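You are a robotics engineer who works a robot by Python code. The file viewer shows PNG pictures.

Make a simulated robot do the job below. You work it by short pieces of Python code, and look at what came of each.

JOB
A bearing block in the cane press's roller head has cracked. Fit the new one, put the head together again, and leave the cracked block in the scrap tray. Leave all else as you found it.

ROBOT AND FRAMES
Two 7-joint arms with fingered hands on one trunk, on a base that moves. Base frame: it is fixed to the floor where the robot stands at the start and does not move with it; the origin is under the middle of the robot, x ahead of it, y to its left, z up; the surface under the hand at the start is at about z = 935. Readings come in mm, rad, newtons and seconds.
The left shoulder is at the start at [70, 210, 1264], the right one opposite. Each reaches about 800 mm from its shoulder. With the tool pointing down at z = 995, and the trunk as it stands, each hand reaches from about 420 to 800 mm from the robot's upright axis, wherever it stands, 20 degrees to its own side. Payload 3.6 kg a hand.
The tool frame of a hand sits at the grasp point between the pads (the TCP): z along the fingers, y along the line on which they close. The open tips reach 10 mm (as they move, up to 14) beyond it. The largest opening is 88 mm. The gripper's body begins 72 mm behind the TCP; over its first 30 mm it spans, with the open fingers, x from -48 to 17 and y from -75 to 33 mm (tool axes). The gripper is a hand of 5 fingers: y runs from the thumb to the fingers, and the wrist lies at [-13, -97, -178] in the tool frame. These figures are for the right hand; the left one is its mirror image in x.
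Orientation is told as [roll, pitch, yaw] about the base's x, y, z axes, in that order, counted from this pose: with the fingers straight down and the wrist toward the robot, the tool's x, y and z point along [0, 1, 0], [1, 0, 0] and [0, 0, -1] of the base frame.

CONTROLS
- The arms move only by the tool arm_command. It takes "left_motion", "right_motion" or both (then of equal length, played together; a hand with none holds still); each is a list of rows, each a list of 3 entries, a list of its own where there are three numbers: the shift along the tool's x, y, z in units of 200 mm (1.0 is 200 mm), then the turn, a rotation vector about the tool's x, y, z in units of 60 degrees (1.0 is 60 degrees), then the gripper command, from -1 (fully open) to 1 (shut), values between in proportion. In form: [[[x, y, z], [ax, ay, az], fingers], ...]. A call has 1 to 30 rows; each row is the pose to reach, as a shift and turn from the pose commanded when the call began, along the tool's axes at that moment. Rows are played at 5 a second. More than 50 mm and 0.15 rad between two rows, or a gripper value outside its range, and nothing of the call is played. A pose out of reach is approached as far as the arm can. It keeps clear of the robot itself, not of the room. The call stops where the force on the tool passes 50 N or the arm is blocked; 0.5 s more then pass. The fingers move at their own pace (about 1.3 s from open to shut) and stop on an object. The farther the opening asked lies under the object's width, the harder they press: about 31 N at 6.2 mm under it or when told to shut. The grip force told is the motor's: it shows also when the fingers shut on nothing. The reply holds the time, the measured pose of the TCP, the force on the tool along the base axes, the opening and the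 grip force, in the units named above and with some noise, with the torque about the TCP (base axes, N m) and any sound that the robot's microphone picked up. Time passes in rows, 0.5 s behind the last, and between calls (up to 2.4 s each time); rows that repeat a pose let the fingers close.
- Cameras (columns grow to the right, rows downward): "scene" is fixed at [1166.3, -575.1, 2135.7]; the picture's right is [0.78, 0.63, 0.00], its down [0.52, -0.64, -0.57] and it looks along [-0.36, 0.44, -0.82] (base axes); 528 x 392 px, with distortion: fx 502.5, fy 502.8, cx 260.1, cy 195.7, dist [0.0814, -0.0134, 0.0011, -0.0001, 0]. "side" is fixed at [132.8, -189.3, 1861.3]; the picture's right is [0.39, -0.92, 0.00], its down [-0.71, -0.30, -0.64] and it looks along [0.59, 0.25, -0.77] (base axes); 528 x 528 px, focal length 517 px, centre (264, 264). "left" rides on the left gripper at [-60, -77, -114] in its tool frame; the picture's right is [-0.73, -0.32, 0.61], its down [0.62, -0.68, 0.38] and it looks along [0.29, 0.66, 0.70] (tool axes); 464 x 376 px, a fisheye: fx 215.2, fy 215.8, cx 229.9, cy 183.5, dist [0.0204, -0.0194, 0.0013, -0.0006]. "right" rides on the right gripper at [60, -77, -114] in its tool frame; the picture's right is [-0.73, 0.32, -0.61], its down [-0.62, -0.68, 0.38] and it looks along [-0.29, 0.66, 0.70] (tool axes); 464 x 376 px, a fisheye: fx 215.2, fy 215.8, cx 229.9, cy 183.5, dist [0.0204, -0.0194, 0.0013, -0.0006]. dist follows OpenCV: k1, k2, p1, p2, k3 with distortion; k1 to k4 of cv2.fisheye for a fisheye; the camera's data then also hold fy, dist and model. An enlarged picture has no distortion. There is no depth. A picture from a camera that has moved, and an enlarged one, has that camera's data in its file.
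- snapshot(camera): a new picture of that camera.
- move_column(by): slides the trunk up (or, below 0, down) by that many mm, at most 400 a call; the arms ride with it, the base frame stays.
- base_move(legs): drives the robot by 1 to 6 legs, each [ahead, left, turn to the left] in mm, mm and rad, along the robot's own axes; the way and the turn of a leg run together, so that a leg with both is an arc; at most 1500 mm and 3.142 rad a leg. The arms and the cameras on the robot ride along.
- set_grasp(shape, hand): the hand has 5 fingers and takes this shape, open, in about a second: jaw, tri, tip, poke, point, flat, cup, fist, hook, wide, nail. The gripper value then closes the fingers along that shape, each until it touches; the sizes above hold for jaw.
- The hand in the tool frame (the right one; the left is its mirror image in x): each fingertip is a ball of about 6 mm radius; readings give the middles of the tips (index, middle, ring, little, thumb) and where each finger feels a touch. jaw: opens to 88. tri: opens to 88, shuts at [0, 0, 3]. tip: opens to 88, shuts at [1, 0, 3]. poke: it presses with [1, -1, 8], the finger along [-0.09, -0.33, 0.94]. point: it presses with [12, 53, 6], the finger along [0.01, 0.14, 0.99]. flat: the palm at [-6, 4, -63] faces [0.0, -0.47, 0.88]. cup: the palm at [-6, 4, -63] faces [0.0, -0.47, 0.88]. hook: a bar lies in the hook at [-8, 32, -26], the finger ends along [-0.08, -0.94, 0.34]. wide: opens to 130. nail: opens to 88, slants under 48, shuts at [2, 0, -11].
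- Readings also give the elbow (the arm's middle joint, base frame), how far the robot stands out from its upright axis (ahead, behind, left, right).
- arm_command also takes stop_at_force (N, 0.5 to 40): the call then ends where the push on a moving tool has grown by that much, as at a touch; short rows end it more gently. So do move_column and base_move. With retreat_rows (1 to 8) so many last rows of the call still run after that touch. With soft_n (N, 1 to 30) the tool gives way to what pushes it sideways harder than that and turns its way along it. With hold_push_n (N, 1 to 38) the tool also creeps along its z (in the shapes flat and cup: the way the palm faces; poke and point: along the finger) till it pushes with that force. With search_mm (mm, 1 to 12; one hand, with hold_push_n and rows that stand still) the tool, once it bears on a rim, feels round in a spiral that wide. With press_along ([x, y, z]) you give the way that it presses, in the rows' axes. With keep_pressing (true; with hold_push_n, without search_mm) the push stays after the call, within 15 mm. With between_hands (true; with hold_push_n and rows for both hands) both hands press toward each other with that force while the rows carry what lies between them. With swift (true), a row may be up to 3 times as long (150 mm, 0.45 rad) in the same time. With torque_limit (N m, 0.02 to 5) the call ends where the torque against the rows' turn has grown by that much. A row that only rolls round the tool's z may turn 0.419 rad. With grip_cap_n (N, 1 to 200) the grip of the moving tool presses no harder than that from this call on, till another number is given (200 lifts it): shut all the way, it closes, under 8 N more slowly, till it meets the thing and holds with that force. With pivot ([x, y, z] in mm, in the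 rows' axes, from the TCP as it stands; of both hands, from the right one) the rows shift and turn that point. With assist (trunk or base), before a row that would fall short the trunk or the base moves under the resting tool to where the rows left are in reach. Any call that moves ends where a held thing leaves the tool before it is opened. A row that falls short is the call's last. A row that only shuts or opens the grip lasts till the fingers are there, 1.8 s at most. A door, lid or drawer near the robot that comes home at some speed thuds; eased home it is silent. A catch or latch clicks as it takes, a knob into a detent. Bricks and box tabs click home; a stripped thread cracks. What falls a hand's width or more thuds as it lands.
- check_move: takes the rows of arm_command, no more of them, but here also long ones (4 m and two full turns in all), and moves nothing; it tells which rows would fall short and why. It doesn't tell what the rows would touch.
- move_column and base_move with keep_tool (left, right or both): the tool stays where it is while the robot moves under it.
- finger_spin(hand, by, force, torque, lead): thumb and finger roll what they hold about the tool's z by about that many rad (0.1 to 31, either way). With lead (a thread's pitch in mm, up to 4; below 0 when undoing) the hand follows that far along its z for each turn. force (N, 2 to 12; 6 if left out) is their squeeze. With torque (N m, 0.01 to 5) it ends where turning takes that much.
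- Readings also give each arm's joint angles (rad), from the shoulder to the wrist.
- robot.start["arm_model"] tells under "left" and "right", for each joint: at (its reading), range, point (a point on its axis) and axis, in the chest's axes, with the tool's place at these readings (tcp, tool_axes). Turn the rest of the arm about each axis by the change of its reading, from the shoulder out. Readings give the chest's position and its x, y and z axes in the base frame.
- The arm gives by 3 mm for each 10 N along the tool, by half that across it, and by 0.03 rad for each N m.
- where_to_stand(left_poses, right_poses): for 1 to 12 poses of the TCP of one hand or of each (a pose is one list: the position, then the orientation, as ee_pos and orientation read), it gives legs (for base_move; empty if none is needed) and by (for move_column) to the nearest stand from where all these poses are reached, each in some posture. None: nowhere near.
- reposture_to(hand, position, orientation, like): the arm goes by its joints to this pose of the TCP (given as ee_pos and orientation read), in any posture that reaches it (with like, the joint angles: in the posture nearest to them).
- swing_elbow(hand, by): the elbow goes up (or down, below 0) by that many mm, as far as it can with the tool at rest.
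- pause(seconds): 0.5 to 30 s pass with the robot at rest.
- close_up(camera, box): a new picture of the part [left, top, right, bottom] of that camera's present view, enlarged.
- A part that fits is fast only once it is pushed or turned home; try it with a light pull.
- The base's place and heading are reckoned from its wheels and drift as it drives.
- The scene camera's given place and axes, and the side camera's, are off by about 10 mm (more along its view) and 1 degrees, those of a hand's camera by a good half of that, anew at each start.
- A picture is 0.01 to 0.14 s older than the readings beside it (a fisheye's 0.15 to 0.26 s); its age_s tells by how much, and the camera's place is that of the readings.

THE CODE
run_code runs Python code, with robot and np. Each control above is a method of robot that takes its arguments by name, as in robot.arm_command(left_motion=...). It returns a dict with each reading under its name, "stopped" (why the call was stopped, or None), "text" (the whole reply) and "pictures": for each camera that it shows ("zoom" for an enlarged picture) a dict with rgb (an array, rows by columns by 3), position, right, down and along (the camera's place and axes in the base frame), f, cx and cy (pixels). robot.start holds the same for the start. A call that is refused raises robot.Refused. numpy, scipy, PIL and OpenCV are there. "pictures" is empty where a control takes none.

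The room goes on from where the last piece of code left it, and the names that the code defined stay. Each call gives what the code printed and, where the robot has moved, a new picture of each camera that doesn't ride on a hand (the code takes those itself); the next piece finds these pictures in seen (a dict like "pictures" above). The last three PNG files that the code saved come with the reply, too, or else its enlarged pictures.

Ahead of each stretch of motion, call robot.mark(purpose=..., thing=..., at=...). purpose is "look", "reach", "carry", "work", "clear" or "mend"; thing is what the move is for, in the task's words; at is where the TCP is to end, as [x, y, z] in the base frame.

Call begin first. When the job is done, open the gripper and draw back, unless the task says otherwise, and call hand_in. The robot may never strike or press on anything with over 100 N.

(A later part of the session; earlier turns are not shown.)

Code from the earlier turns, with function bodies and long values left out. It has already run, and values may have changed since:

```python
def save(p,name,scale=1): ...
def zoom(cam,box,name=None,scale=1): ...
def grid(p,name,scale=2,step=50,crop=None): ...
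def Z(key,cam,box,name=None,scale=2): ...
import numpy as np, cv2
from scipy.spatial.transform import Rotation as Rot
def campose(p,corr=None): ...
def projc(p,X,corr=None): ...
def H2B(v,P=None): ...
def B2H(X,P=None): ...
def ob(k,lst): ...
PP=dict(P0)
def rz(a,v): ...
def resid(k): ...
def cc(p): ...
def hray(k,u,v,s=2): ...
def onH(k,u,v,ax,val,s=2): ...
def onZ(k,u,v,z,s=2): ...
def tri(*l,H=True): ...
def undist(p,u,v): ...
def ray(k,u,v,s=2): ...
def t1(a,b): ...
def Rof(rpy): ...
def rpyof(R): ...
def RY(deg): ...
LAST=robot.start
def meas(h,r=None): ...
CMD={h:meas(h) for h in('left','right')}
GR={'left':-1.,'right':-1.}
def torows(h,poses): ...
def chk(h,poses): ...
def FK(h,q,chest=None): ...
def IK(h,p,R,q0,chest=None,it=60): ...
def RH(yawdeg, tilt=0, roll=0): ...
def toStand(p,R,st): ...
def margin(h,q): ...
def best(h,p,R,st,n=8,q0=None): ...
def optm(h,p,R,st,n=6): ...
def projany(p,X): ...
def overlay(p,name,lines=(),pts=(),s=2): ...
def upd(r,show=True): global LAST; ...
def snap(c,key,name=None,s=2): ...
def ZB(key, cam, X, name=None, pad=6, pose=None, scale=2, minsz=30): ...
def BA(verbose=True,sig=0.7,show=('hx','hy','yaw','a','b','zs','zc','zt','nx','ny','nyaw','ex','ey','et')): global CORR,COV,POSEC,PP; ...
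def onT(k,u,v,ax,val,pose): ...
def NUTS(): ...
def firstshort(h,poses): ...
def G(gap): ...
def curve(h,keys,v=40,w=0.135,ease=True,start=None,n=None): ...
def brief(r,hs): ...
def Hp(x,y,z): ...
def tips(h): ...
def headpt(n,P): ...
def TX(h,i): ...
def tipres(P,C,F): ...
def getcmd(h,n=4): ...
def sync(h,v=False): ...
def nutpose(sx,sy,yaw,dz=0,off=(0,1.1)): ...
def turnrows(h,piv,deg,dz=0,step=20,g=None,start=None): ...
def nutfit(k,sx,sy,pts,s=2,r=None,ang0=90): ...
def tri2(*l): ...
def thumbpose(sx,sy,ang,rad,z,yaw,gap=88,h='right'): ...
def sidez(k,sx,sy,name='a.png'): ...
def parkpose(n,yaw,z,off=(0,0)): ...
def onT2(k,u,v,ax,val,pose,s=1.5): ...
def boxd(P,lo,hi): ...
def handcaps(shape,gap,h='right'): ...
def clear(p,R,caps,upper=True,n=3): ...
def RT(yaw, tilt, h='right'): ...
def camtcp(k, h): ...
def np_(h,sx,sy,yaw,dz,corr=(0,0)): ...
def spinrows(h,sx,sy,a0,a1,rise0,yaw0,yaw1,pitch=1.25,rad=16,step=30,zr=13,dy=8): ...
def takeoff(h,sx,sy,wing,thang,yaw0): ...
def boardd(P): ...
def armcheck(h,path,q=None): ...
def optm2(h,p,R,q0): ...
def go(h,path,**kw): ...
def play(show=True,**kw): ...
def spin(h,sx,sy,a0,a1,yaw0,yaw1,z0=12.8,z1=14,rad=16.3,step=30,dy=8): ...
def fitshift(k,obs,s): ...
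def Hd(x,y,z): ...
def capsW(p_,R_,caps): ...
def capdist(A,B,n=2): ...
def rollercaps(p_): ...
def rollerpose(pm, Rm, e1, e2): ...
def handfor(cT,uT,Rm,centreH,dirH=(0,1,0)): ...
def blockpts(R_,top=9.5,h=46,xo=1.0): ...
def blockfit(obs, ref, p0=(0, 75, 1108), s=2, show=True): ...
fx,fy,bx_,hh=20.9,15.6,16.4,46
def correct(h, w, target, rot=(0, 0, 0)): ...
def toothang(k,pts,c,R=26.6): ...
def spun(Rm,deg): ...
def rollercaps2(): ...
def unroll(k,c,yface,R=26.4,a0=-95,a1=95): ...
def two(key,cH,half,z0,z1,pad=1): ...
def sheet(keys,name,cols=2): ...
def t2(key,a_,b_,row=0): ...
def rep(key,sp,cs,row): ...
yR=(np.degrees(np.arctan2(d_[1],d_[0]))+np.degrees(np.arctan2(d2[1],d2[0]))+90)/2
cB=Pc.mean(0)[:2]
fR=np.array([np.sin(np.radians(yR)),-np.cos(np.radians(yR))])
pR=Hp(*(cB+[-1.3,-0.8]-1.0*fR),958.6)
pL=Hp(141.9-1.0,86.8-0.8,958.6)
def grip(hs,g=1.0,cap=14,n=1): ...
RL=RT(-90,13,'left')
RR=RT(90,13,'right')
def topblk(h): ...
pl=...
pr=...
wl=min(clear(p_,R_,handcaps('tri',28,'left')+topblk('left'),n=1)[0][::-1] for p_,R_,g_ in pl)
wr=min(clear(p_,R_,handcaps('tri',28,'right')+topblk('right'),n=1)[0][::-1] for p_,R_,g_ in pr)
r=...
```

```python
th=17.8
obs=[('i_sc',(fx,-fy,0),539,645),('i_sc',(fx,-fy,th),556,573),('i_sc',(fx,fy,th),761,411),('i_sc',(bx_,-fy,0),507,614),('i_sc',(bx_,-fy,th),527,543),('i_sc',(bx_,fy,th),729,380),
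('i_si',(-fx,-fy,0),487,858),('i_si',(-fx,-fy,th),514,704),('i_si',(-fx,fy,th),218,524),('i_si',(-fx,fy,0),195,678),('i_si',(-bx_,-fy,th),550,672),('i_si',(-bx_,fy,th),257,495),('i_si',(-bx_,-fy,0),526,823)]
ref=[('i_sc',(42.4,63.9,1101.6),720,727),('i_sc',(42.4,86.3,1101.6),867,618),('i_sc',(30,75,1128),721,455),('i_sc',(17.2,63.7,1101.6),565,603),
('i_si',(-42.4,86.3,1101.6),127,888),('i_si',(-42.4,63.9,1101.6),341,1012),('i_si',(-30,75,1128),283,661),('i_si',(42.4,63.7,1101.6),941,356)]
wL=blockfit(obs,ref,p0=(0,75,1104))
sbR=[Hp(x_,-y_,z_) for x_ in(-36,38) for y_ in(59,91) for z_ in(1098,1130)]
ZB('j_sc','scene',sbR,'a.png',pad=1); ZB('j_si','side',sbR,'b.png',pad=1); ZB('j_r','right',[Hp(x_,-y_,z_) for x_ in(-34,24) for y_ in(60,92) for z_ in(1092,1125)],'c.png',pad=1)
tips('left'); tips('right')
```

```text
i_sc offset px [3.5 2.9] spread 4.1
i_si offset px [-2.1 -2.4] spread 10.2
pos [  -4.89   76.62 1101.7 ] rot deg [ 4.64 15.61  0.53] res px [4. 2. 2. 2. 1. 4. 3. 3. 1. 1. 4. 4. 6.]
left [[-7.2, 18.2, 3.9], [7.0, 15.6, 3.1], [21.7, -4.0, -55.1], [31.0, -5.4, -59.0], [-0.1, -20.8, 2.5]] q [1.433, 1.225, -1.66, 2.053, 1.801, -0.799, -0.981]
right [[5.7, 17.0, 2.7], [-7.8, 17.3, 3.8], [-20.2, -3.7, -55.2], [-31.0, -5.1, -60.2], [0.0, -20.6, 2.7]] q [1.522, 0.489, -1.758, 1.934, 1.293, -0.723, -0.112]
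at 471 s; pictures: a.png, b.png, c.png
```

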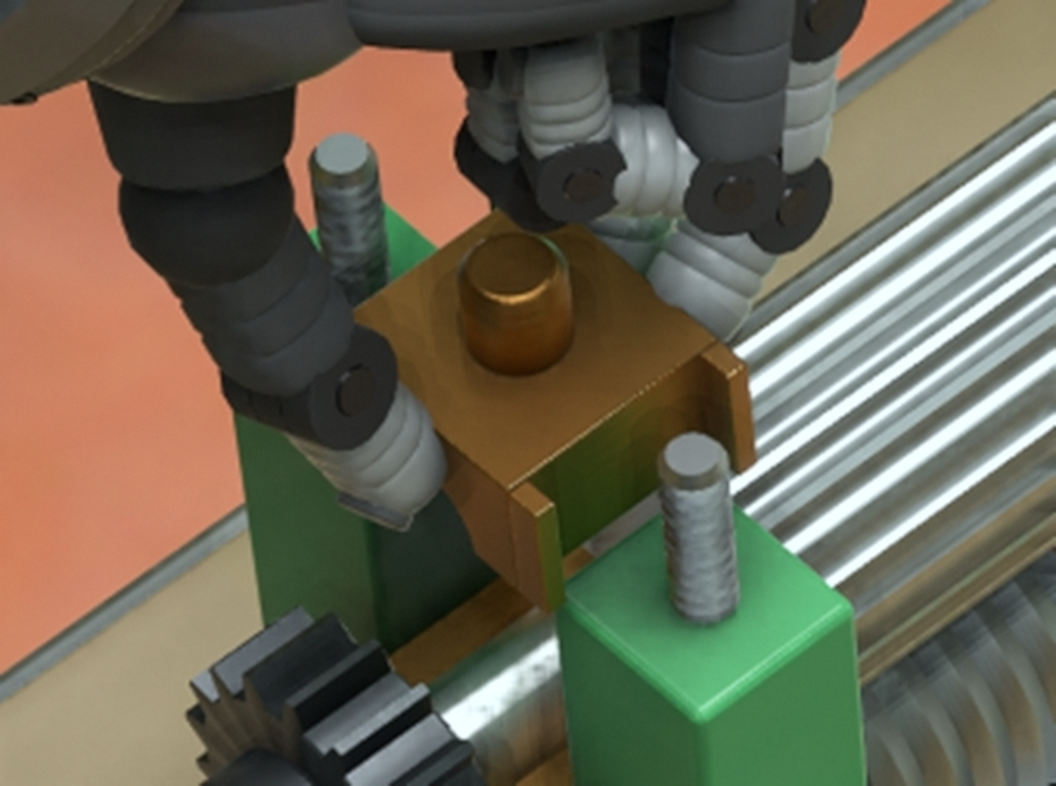

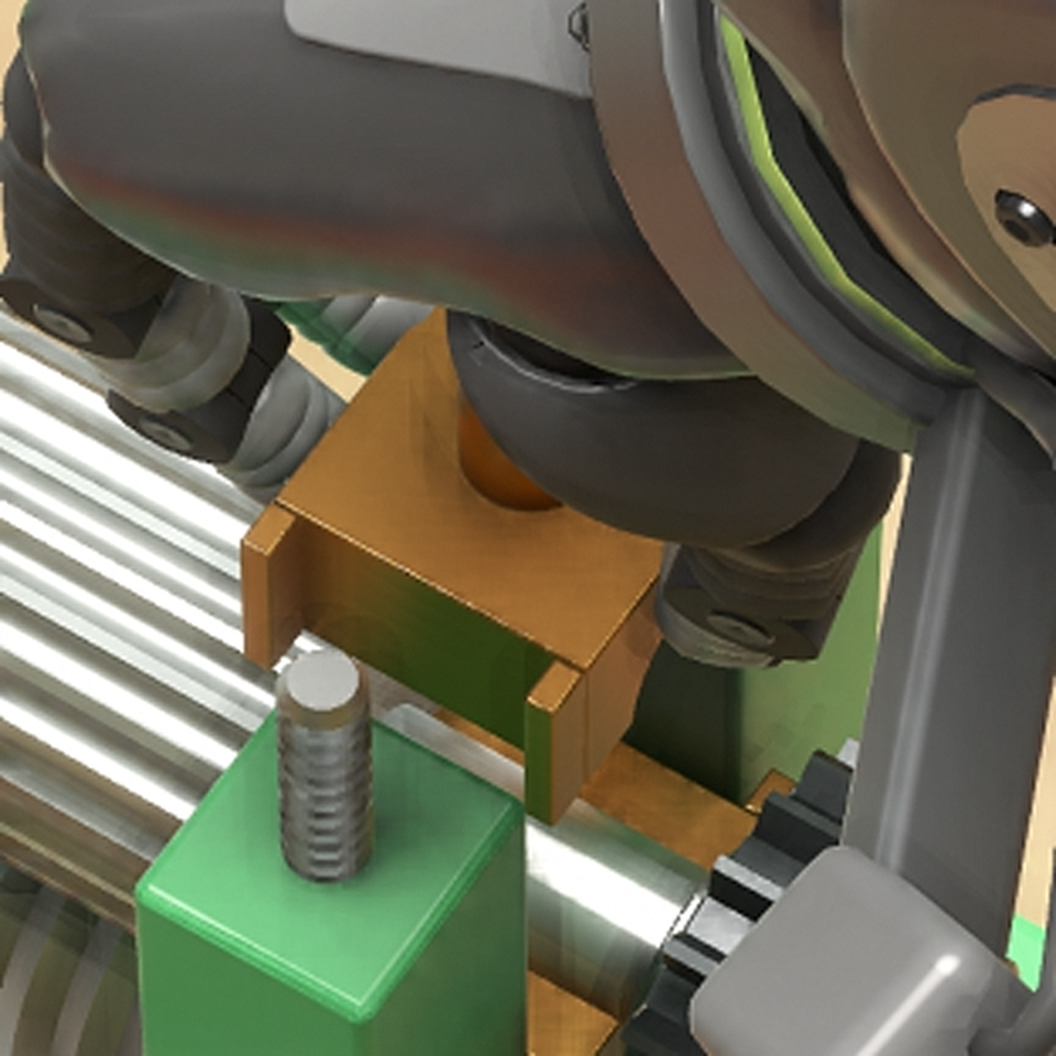

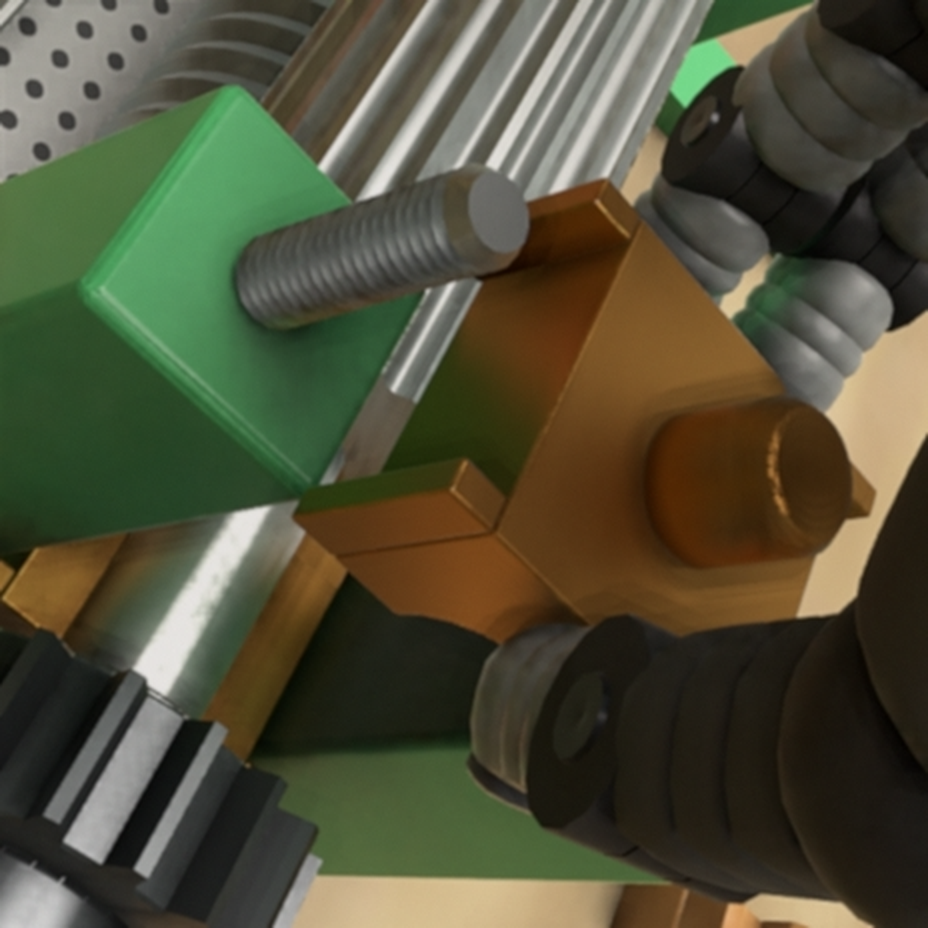

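```python
for c in ('scene','side'): snap(c,c)
two('kL',(0,75),45,1085,1135); two('kR',(0,-75),45,1085,1135)
sheet(['kL_sc','kL_si','kR_sc','kR_si'],'s.png')
ZB('kL_h','left',[Hp(x,75+y,z) for x in(-45,45) for y in(-25,25) for z in(1085,1130)],'l.png')
ZB('kR_h','right',[Hp(x,-75+y,z) for x in(-45,45) for y in(-25,25) for z in(1085,1130)],'r.png')
print(LAST['text'])
```

```text
cell 792.0 792.0
t: 470.5
left_ee_pos: [604.3, 166.1, 1120.7]
left_orientation: [0.228, -0.002, -1.726]
left_force: [-2.1, -0.5, -0.2]
left_ft_torque: [-0.06, 0.06, -0.03]
left_finger_gap: 23.5
left_gripper_force: 14.7
left_shape: tri
left_fingertips: [[-7.2, 18.2, 3.9], [7.0, 15.6, 3.1], [21.7, -4.0, -55.1], [31.0, -5.4, -59.0], [-0.1, -20.8, 2.5]]
left_touch: [[-8.0, 15.1, 3.1], [5.7, 14.7, 7.9], -, -, [-1.1, -16.9, 3.0]]
left_joint angles: [1.433, 1.225, -1.66, 2.053, 1.801, -0.799, -0.981]
left_elbow: [409.7, 492.9, 1352.9]
right_ee_pos: [581.4, 19.8, 1122.1]
right_orientation: [-0.226, -0.001, 1.419]
right_force: [-0.5, 0.4, -1.4]
right_ft_torque: [0.03, 0.0, -0.02]
right_finger_gap: 23.4
right_gripper_force: 13.8
right_shape: tri
right_fingertips: [[5.7, 17.0, 2.7], [-7.8, 17.3, 3.8], [-20.2, -3.7, -55.2], [-31.0, -5.1, -60.2], [0.0, -20.6, 2.7]]
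right_touch: [[5.6, 14.4, 2.9], [-8.0, 14.5, 3.0], -, -, [0.4, -18.1, 3.0]]
right_joint angles: [1.522, 0.489, -1.758, 1.934, 1.293, -0.723, -0.112]
right_elbow: [430.7, -341.1, 1352.6]
left joints allow a turn about the tool's z of: [2.967, -1.571]
right joints allow a turn about the tool's z of: [1.047, -2.269]
trunk travel left (down, up): [-910.0, 30.0]
robot x, y, heading: [133.7, 44.3, -0.163]
stands out: [481.0, 267.0, 557.0, 390.0]
chest position: [138.8, 41.6, 1373.9]
chest axes: [[0.987, -0.1605, -0.0024], [0.1605, 0.987, -0.0009], [0.0025, 0.0005, 1.0]]
at 471 s; pictures: s.png, l.png, r.png
```

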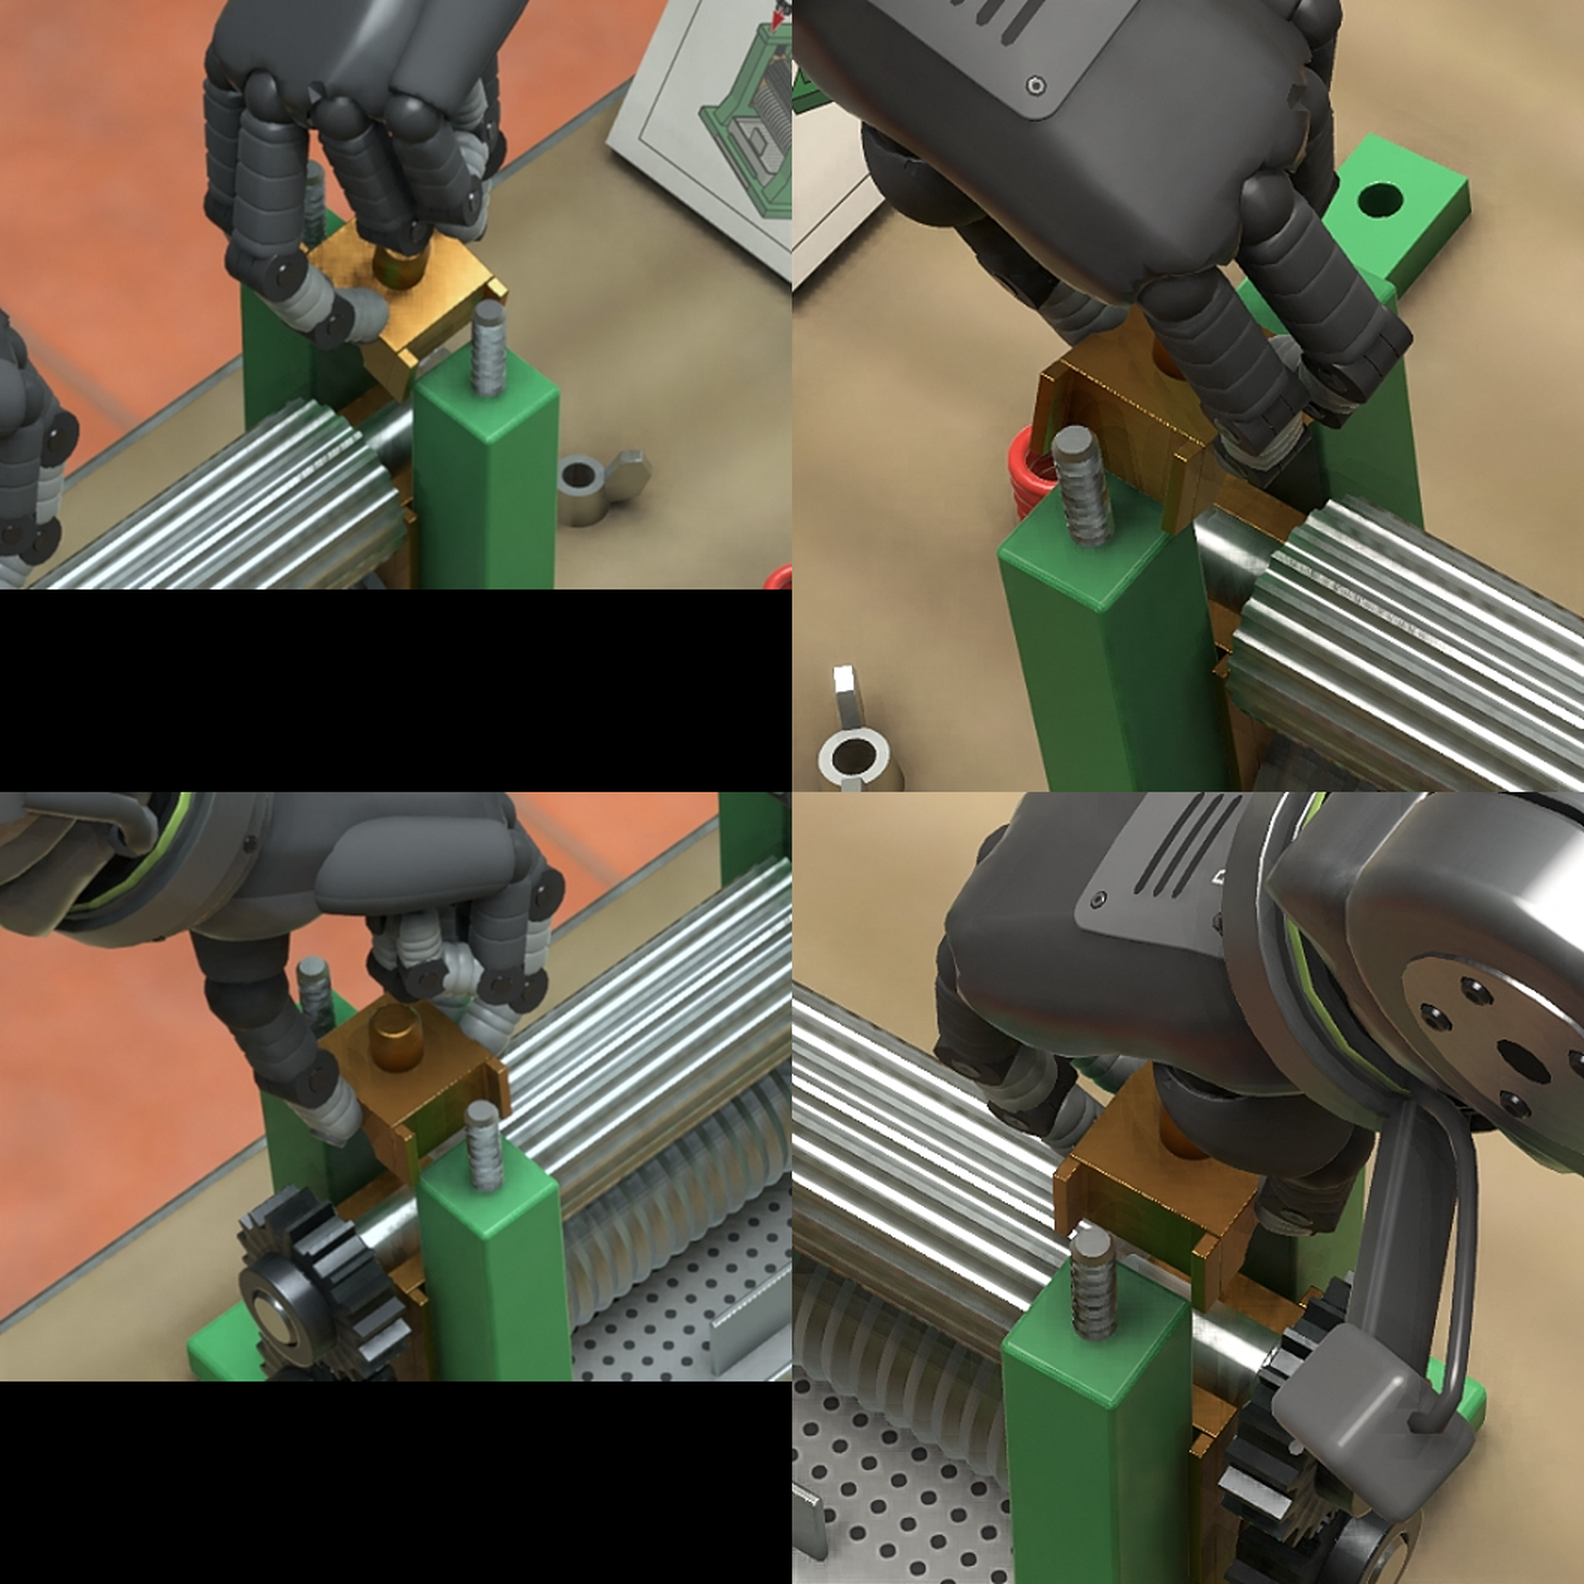

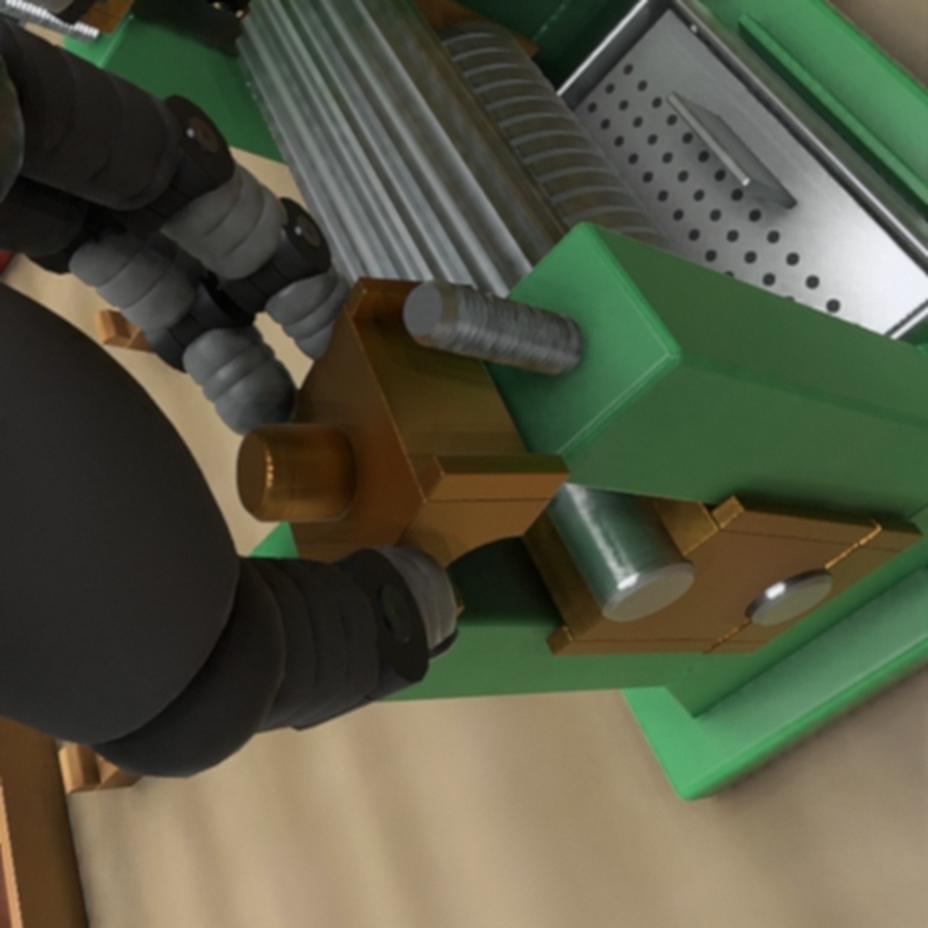

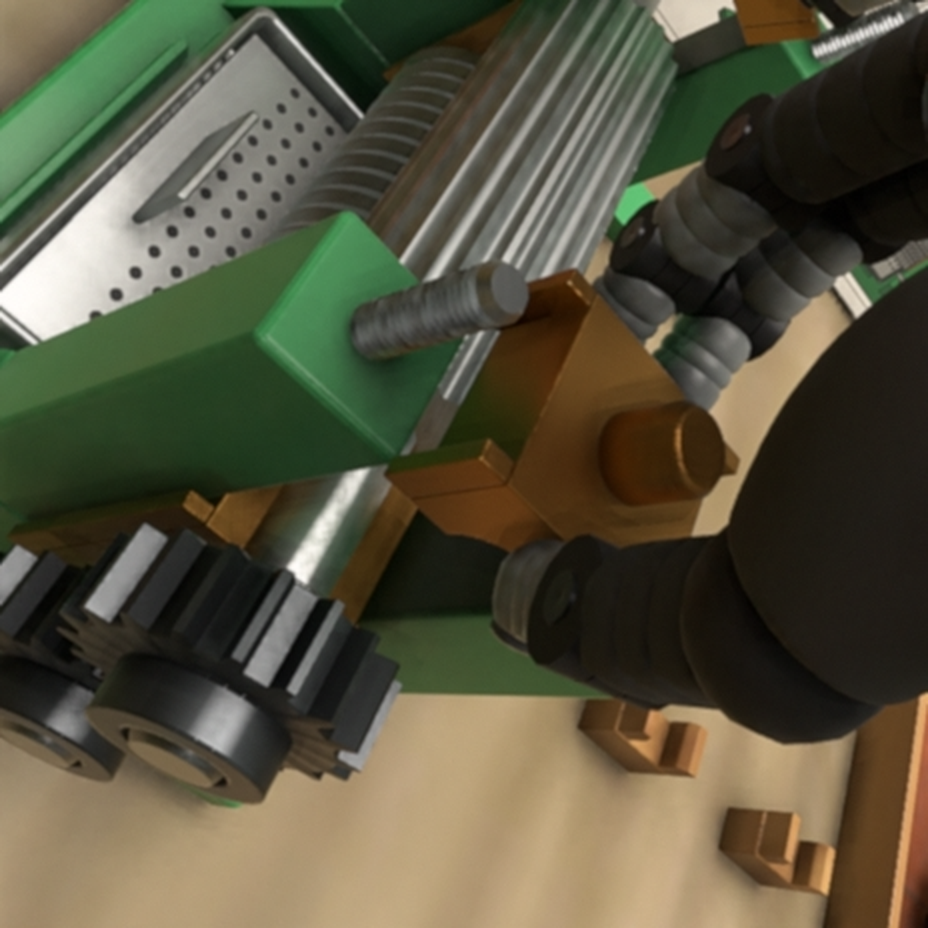

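```python
obs=[('j_sc',(fx,-fy,0),547,611),('j_sc',(fx,-fy,th),535,517),('j_sc',(fx,fy,th),748,366),('j_sc',(fx,fy,0),754,462),('j_sc',(bx_,-fy,th),509,490),
('j_si',(-fx,-fy,0),551,827),('j_si',(-fx,-fy,th),553,711),('j_si',(-fx,fy,th),242,540),('j_si',(-fx,fy,0),245,657),('j_si',(-bx_,-fy,th),585,670),('j_si',(-bx_,fy,th),277,501)]
ref=[('j_sc',(17.2,-86.3,1102),562,590),('j_sc',(42.4,-86.1,1102),703,720),('j_sc',(42.4,-63.7,1102),853,606),('j_sc',(30,-75,1128),693,455),
('j_si',(-42.4,-63.7,1102),136,888),('j_si',(-42.4,-86.1,1102),363,1018),('j_si',(-30,-75,1128),322,680)]
wR=blockfit(obs,ref,(0,-75,1105))
for h,w,t in (('right',wR,(0,-75.5,1104)),('left',wL,(0,75.3,1104))):
    p,R=correct(h,w,t); Rh=Rot.from_euler('z',-PP['yaw']).as_matrix()
    print(h,B2H(CMD[h][0]).round(1),'->',B2H(p).round(1),np.degrees(rpyof(Rh@R)).round(1))
```

```text
j_sc offset px [7.2 0.5] spread 6.0
j_si offset px [-2.9 -5.3] spread 4.1
pos [   0.44  -75.58 1106.09] rot deg [0.08 0.77 0.04] res px [3. 1. 2. 0. 2. 2. 2. 1. 0. 2. 6.]
right [  -1.9  -74.  1121.9] -> [  -2.5  -73.9 1119.8] [-13.7   0.   90.3]
left [  -1.1   72.8 1121.3] -> [  -1.7   73.1 1124.1] [ 28.7  -4.6 -91.1]
at 471 s; pictures: none, as the robot has not moved
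```

```python
pL,RL_=correct('left',wL,(0,75.8,1104))
capsL=handcaps('tri',30,'left')
for dz in (0,-10,-20,-26,-28):
    print(dz, clear(pL+[0,0,dz],RL_,capsL,True,4))
pR,RR_=correct('right',wR,(0,-76.1,1104))
capsR=handcaps('tri',30,'right')
for dz in (0,-10,-20,-24,-26):
    print(dz, clear(pR+[0,0,dz],RR_,capsR,True,4))
```

```text
0 [('index-post', 16.7), ('thumb-post', 19.1), ('index2-stud', 21.2), ('index-stud', 21.4)]
-10 [('index-post', 10.5), ('thumb-post', 13.3), ('mid-post', 14.6), ('index2-post', 16.9)]
-20 [('index-post', 8.6), ('mid-post', 9.3), ('thumb-post', 10.6), ('index2-post', 10.8)]
-26 [('index-roller', 5.7), ('mid-post', 8.4), ('index-post', 8.6), ('index2-post', 9.1)]
-28 [('index-roller', 3.8), ('mid-post', 8.4), ('index-post', 8.6), ('index2-post', 8.9)]
0 [('index-post', 11.7), ('mid-post', 15.7), ('thumb-post', 16.4), ('index-stud', 19.9)]
-10 [('index-post', 6.8), ('mid-post', 9.6), ('thumb-post', 11.4), ('ring-stud', 13.8)]
-20 [('thumb-gear', 5.4), ('index-post', 6.6), ('little-stud', 7.0), ('index-roller', 7.4)]
-24 [('thumb-gear', 1.8), ('little-stud', 3.5), ('index-roller', 3.6), ('index-post', 6.6)]
-26 [('thumb-gear', 0.1), ('index-roller', 1.6), ('little-stud', 1.9), ('mid-roller', 4.7)]
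at 471 s; pictures: none, as the robot has not moved
```

```python
robot.mark(purpose='mend',thing='top blocks (left one tipped in the fingers)',at=[float(x) for x in pL])
pR,RR_=correct('right',wR,(0,-76.0,1104),rot=(0,0,0))
RR_=CMD['right'][1]; pR=CMD['right'][0]+Hd(-0.4,-0.45,-2)
cl=curve('left',[(pL,RL_,1.0)],v=10,w=0.08)
cr=curve('right',[(pR,RR_,1.0)],n=len(cl))
print(len(cl),firstshort('left',cl))
r=play(left=cl,right=cr,stop_at_force=6)
print(r['left_fingertips'],r['left_touch'])
for c in ('scene','side'): snap(c,c)
two('kL',(0,75),45,1085,1135); two('kR',(0,-75),45,1085,1135)
sheet(['kL_sc','kL_si','kR_sc','kR_si'],'s.png')
ZB('kL_h','left',[Hp(x,75+y,z) for x in(-45,45) for y in(-25,25) for z in(1085,1130)],'l.png')
```

```text
5 (None, 'ok')
t473.1 left H=[  -1.3   74.  1123.9] cmdH=[  -1.7   73.6 1124.1] rpyH=[ 28.5  -4.5 -91. ] F_H=[-0.5  0.4 -2. ] T_H=[-0.01  0.02  0.  ] gap=23.4 gf=14.1 stopped=None
t473.1 right H=[  -2.1  -75.3 1119. ] cmdH=[  -2.3  -74.4 1119.9] rpyH=[-12.9  -0.1  90.3] F_H=[ 0.3  0.1 -1.7] T_H=[0.03 0.   0.03] gap=22.9 gf=14.2 stopped=None
   > left_touch: [[-5.3, 15.1, 2.7], [5.4, 15.7, 9.6], -, -, [0.2, -16.4, 3.7]]
   > right_touch: [[7.4, 13.7, 3.9], [-7.8, 14.2, 4.0], -, -, [-2.2, -16.9, 2.2]]
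   > left joints allow a turn about the tool's z of: [3.316, -0.175]
   > right joints allow a turn about the tool's z of: [1.047, -2.269]
[[-6.9, 18.8, 3.9], [9.2, 16.2, 2.6], [21.7, -4.0, -55.1], [31.0, -5.4, -59.0], [-0.2, -21.0, 1.5]] [[-5.3, 15.1, 2.7], [5.4, 15.7, 9.6], None, None, [0.2, -16.4, 3.7]]
cell 792.0 792.0
at 473 s; pictures: scene, side, s.png, l.png
```

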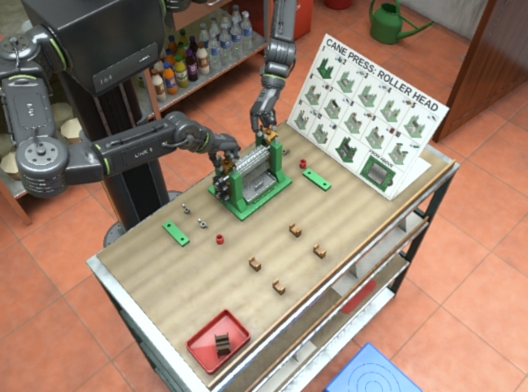

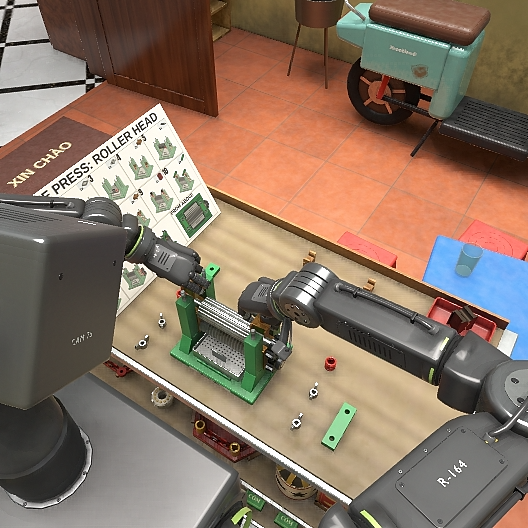

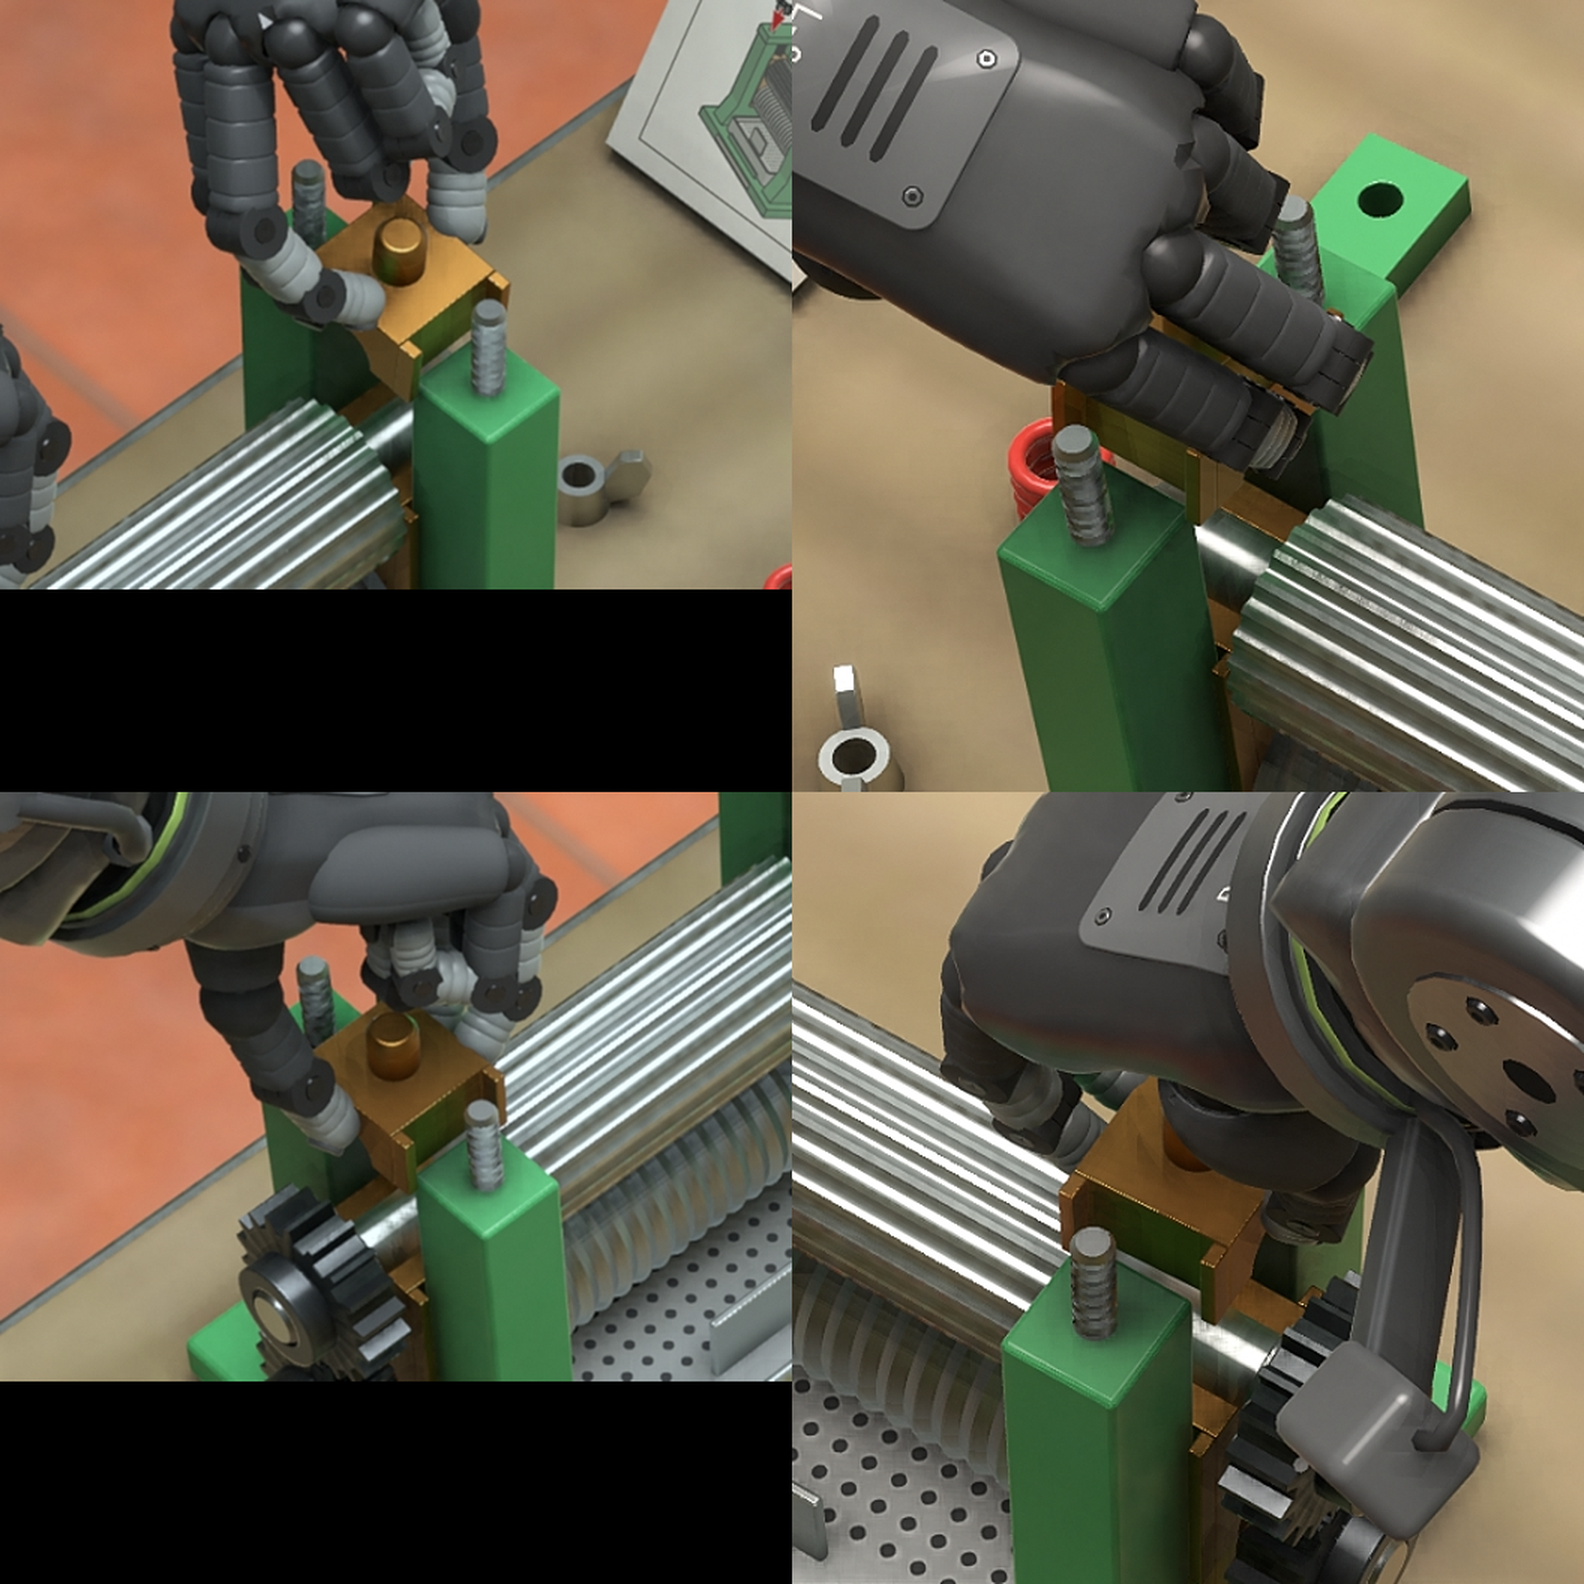

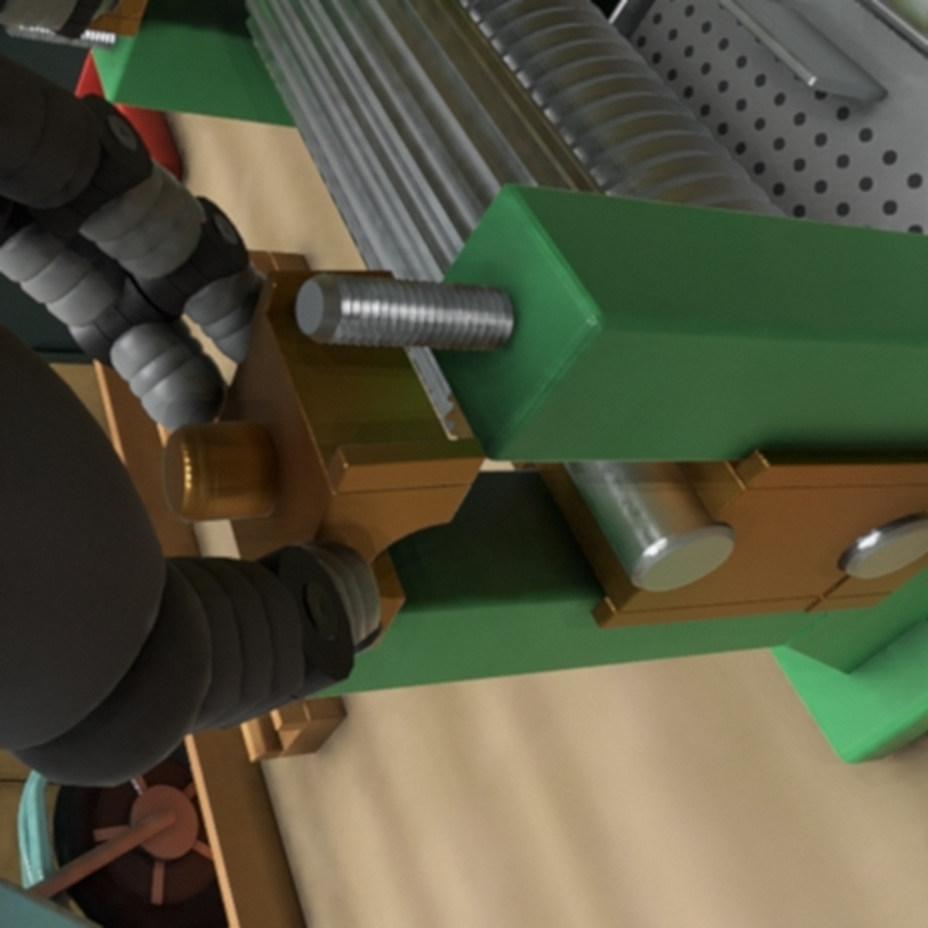

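```python
bb=[Hp(x,75+y,z) for x in(-43,43) for y in(-17,17) for z in(1098,1128)]
ZB('m_sc','scene',bb,'a.png',pad=1); ZB('m_si','side',bb,'b.png',pad=1)
```

```text
at 473 s; pictures: a.png, b.png
```

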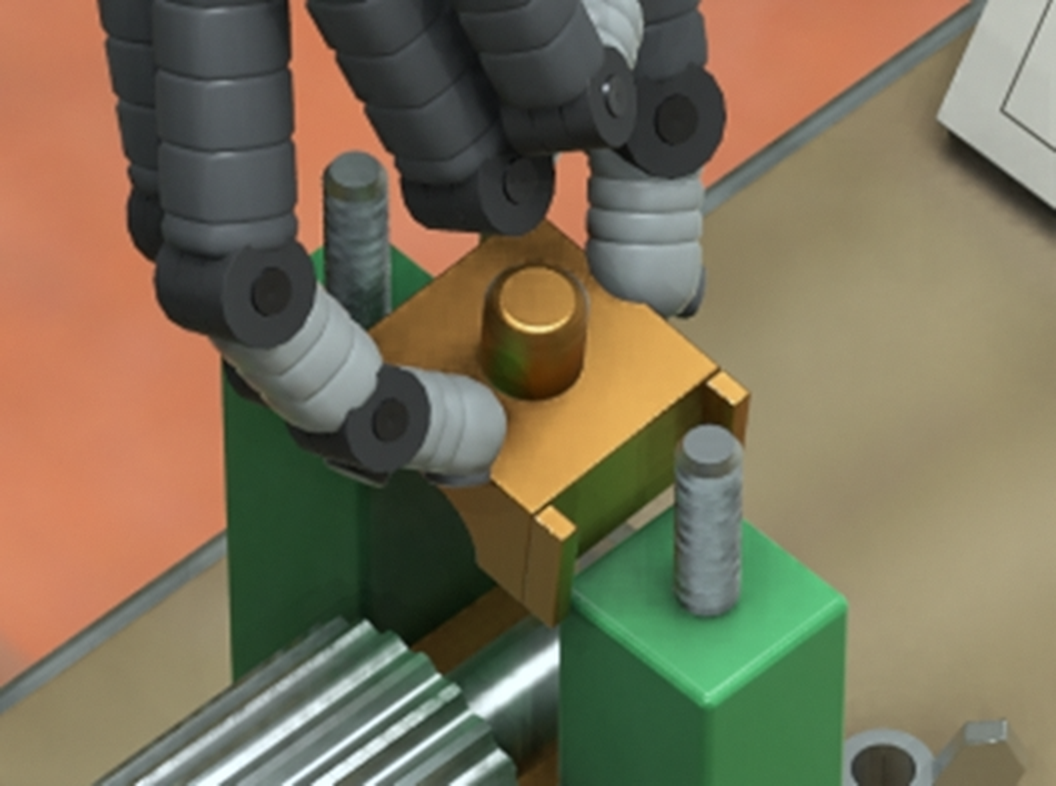

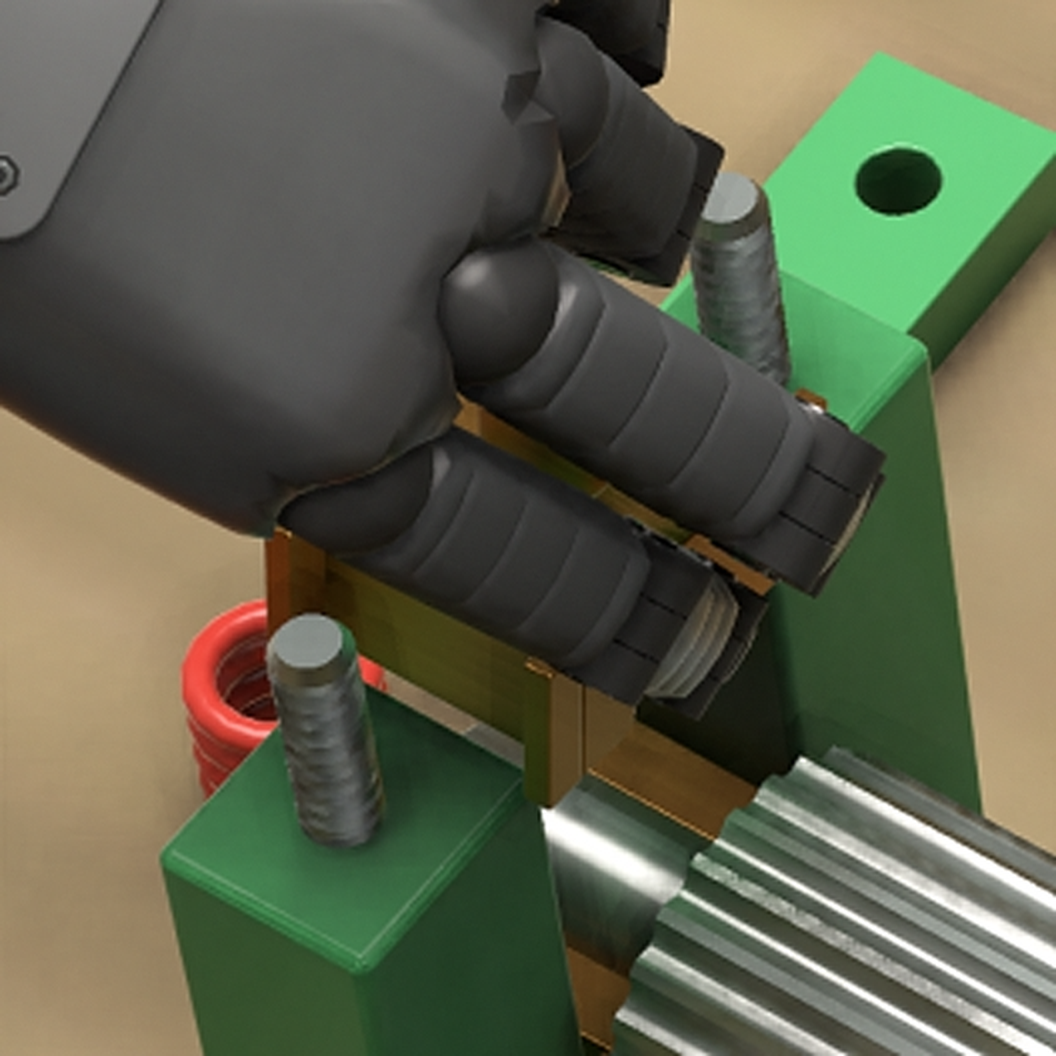

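```python
obs=[('m_sc',(fx,-fy,0),553,628),('m_sc',(fx,-fy,th),560,540),('m_sc',(fx,fy,th),750,394),('m_sc',(bx_,-fy,th),533,515),('m_sc',(bx_,fy,th),720,368),('m_sc',(bx_,-fy,0),524,603),
('m_si',(-fx,-fy,0),550,810),('m_si',(-fx,-fy,th),551,673),('m_si',(-fx,fy,th),266,535),('m_si',(-bx_,-fy,0),585,775)]
ref=[('m_sc',(17.2,63.7,1102),568,590),('m_sc',(42.4,63.7,1102),707,706),('m_sc',(42.4,86.3,1102),847,598),('m_sc',(30,75,1128),709,444),('m_sc',(-30,75,1128),354,171),
('m_si',(-42.4,86.3,1102),162,855),('m_si',(-42.4,63.7,1102),362,973),('m_si',(-17.2,63.7,1102),530,775),('m_si',(-30,75,1128),308,641),('m_si',(30,75,1128),728,198)]
wL2=blockfit(obs,ref,(0,75,1104))
p,R=correct('left',wL2,(0,75.8,1104)); print(B2H(p).round(1),np.degrees(rpyof(Rh@R)).round(1))
```

```text
m_sc offset px [5. 1.] spread 6.7
m_si offset px [-1.3 -5.9] spread 4.4
pos [  -1.01   74.04 1103.66] rot deg [1.05 7.18 1.67] res px [ 3.  2.  2.  1.  3.  1.  4.  2. 10.  4.]
[  -3.3   75.8 1124.2] [ 36.   -5.4 -93.4]
at 473 s; pictures: none, as the robot has not moved
```

```python
obs2=[o for i,o in enumerate(obs) if i!=8]
wL2=blockfit(obs2,ref,(0,75,1104))
p,R=correct('left',wL2,(0.0,75.3,1103.6),rot=(0.5,2.5,0.5)); print(B2H(p).round(1),np.degrees(rpyof(Rh@R)).round(1))
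pe=p+Hd(0,0.7,-26)
print(clear(pe,R,capsL,True,4))
pRe=CMD['right'][0]+Hd(0,-0.2,-22.5)
cl=curve('left',[(p,R,1.0,3),(p+Hd(0,0,-6),R,1.0,3),(pe,R,1.0,5)],w=0.06)
cr=curve('right',[(CMD['right'][0]+Hd(0,0,-6),None,1.0,2),(pRe,None,1.0,5)],n=len(cl))
print(len(cl),firstshort('left',cl),firstshort('right',cr))
assert firstshort('left',cl)[0] is None and clear(pe,R,capsL,True,1)[0][1]>2.5
robot.mark(purpose='carry',thing='top blocks',at=[float(x) for x in pe])
r=play(left=cl,right=cr,stop_at_force=5)
print(r['left_fingertips'],r['right_fingertips'])
for c in ('scene','side'): snap(c,c)
two('kL',(0,75),45,1065,1130); two('kR',(0,-75),45,1065,1130)
sheet(['kL_sc','kL_si','kR_sc','kR_si'],'s.png')
ZB('kL_h','left',[Hp(x,75+y,z) for x in(-45,45) for y in(-25,25) for z in(1055,1130)],'l.png')
ZB('kR_h','right',[Hp(x,-75+y,z) for x in(-45,45) for y in(-25,25) for z in(1055,1130)],'r.png')
```

```text
m_sc offset px [5. 1.] spread 6.7
m_si offset px [-1.3 -5.9] spread 4.4
pos [  -0.76   74.15 1103.98] rot deg [1.84 7.08 1.19] res px [3. 1. 2. 1. 3. 1. 3. 1. 3.]
[  -2.6   75.2 1123.6] [ 33.4  -5.9 -92.2]
[('index-roller', 5.5), ('index-post', 5.9), ('index2-post', 6.1), ('mid-post', 8.0)]
9 (None, 'ok') (None, 'ok')
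t475.4 left H=[  -3.2   77.  1099.3] cmdH=[  -2.6   75.9 1097.6] rpyH=[ 33.4  -5.9 -92.1] F_H=[ 1.1 -2.7  0. ] T_H=[-0.1  -0.04  0.03] gap=23.8 gf=14.1 stopped=None
t475.4 right H=[  -1.5  -74.5 1099.6] cmdH=[  -2.3  -74.6 1097.4] rpyH=[-12.9  -0.1  90.3] F_H=[0.9 3.6 0.6] T_H=[-0.02 -0.   -0.03] gap=23.1 gf=13.7 stopped=None
   > left_touch: [[-6.1, 16.2, 3.2], [5.3, 15.0, 8.7], -, -, [1.5, -16.0, 1.9]]
   > right_touch: [[6.7, 14.8, 2.5], [-7.2, 14.3, 4.0], -, -, [0.0, -17.4, 2.5]]
   > left joints allow a turn about the tool's z of: [3.142, -0.175]
   > right joints allow a turn about the tool's z of: [1.047, -2.443]
[[-6.9, 18.8, 3.9], [6.9, 17.5, 3.0], [21.7, -4.0, -55.1], [31.0, -5.4, -59.0], [1.5, -19.8, 1.9]] [[7.3, 17.5, 3.6], [-7.6, 17.8, 4.5], [-20.2, -3.7, -55.2], [-31.0, -5.1, -60.2], [0.4, -20.9, 3.1]]
cell 792.0 792.0
at 475 s; pictures: scene, side, s.png, l.png, r.png
```

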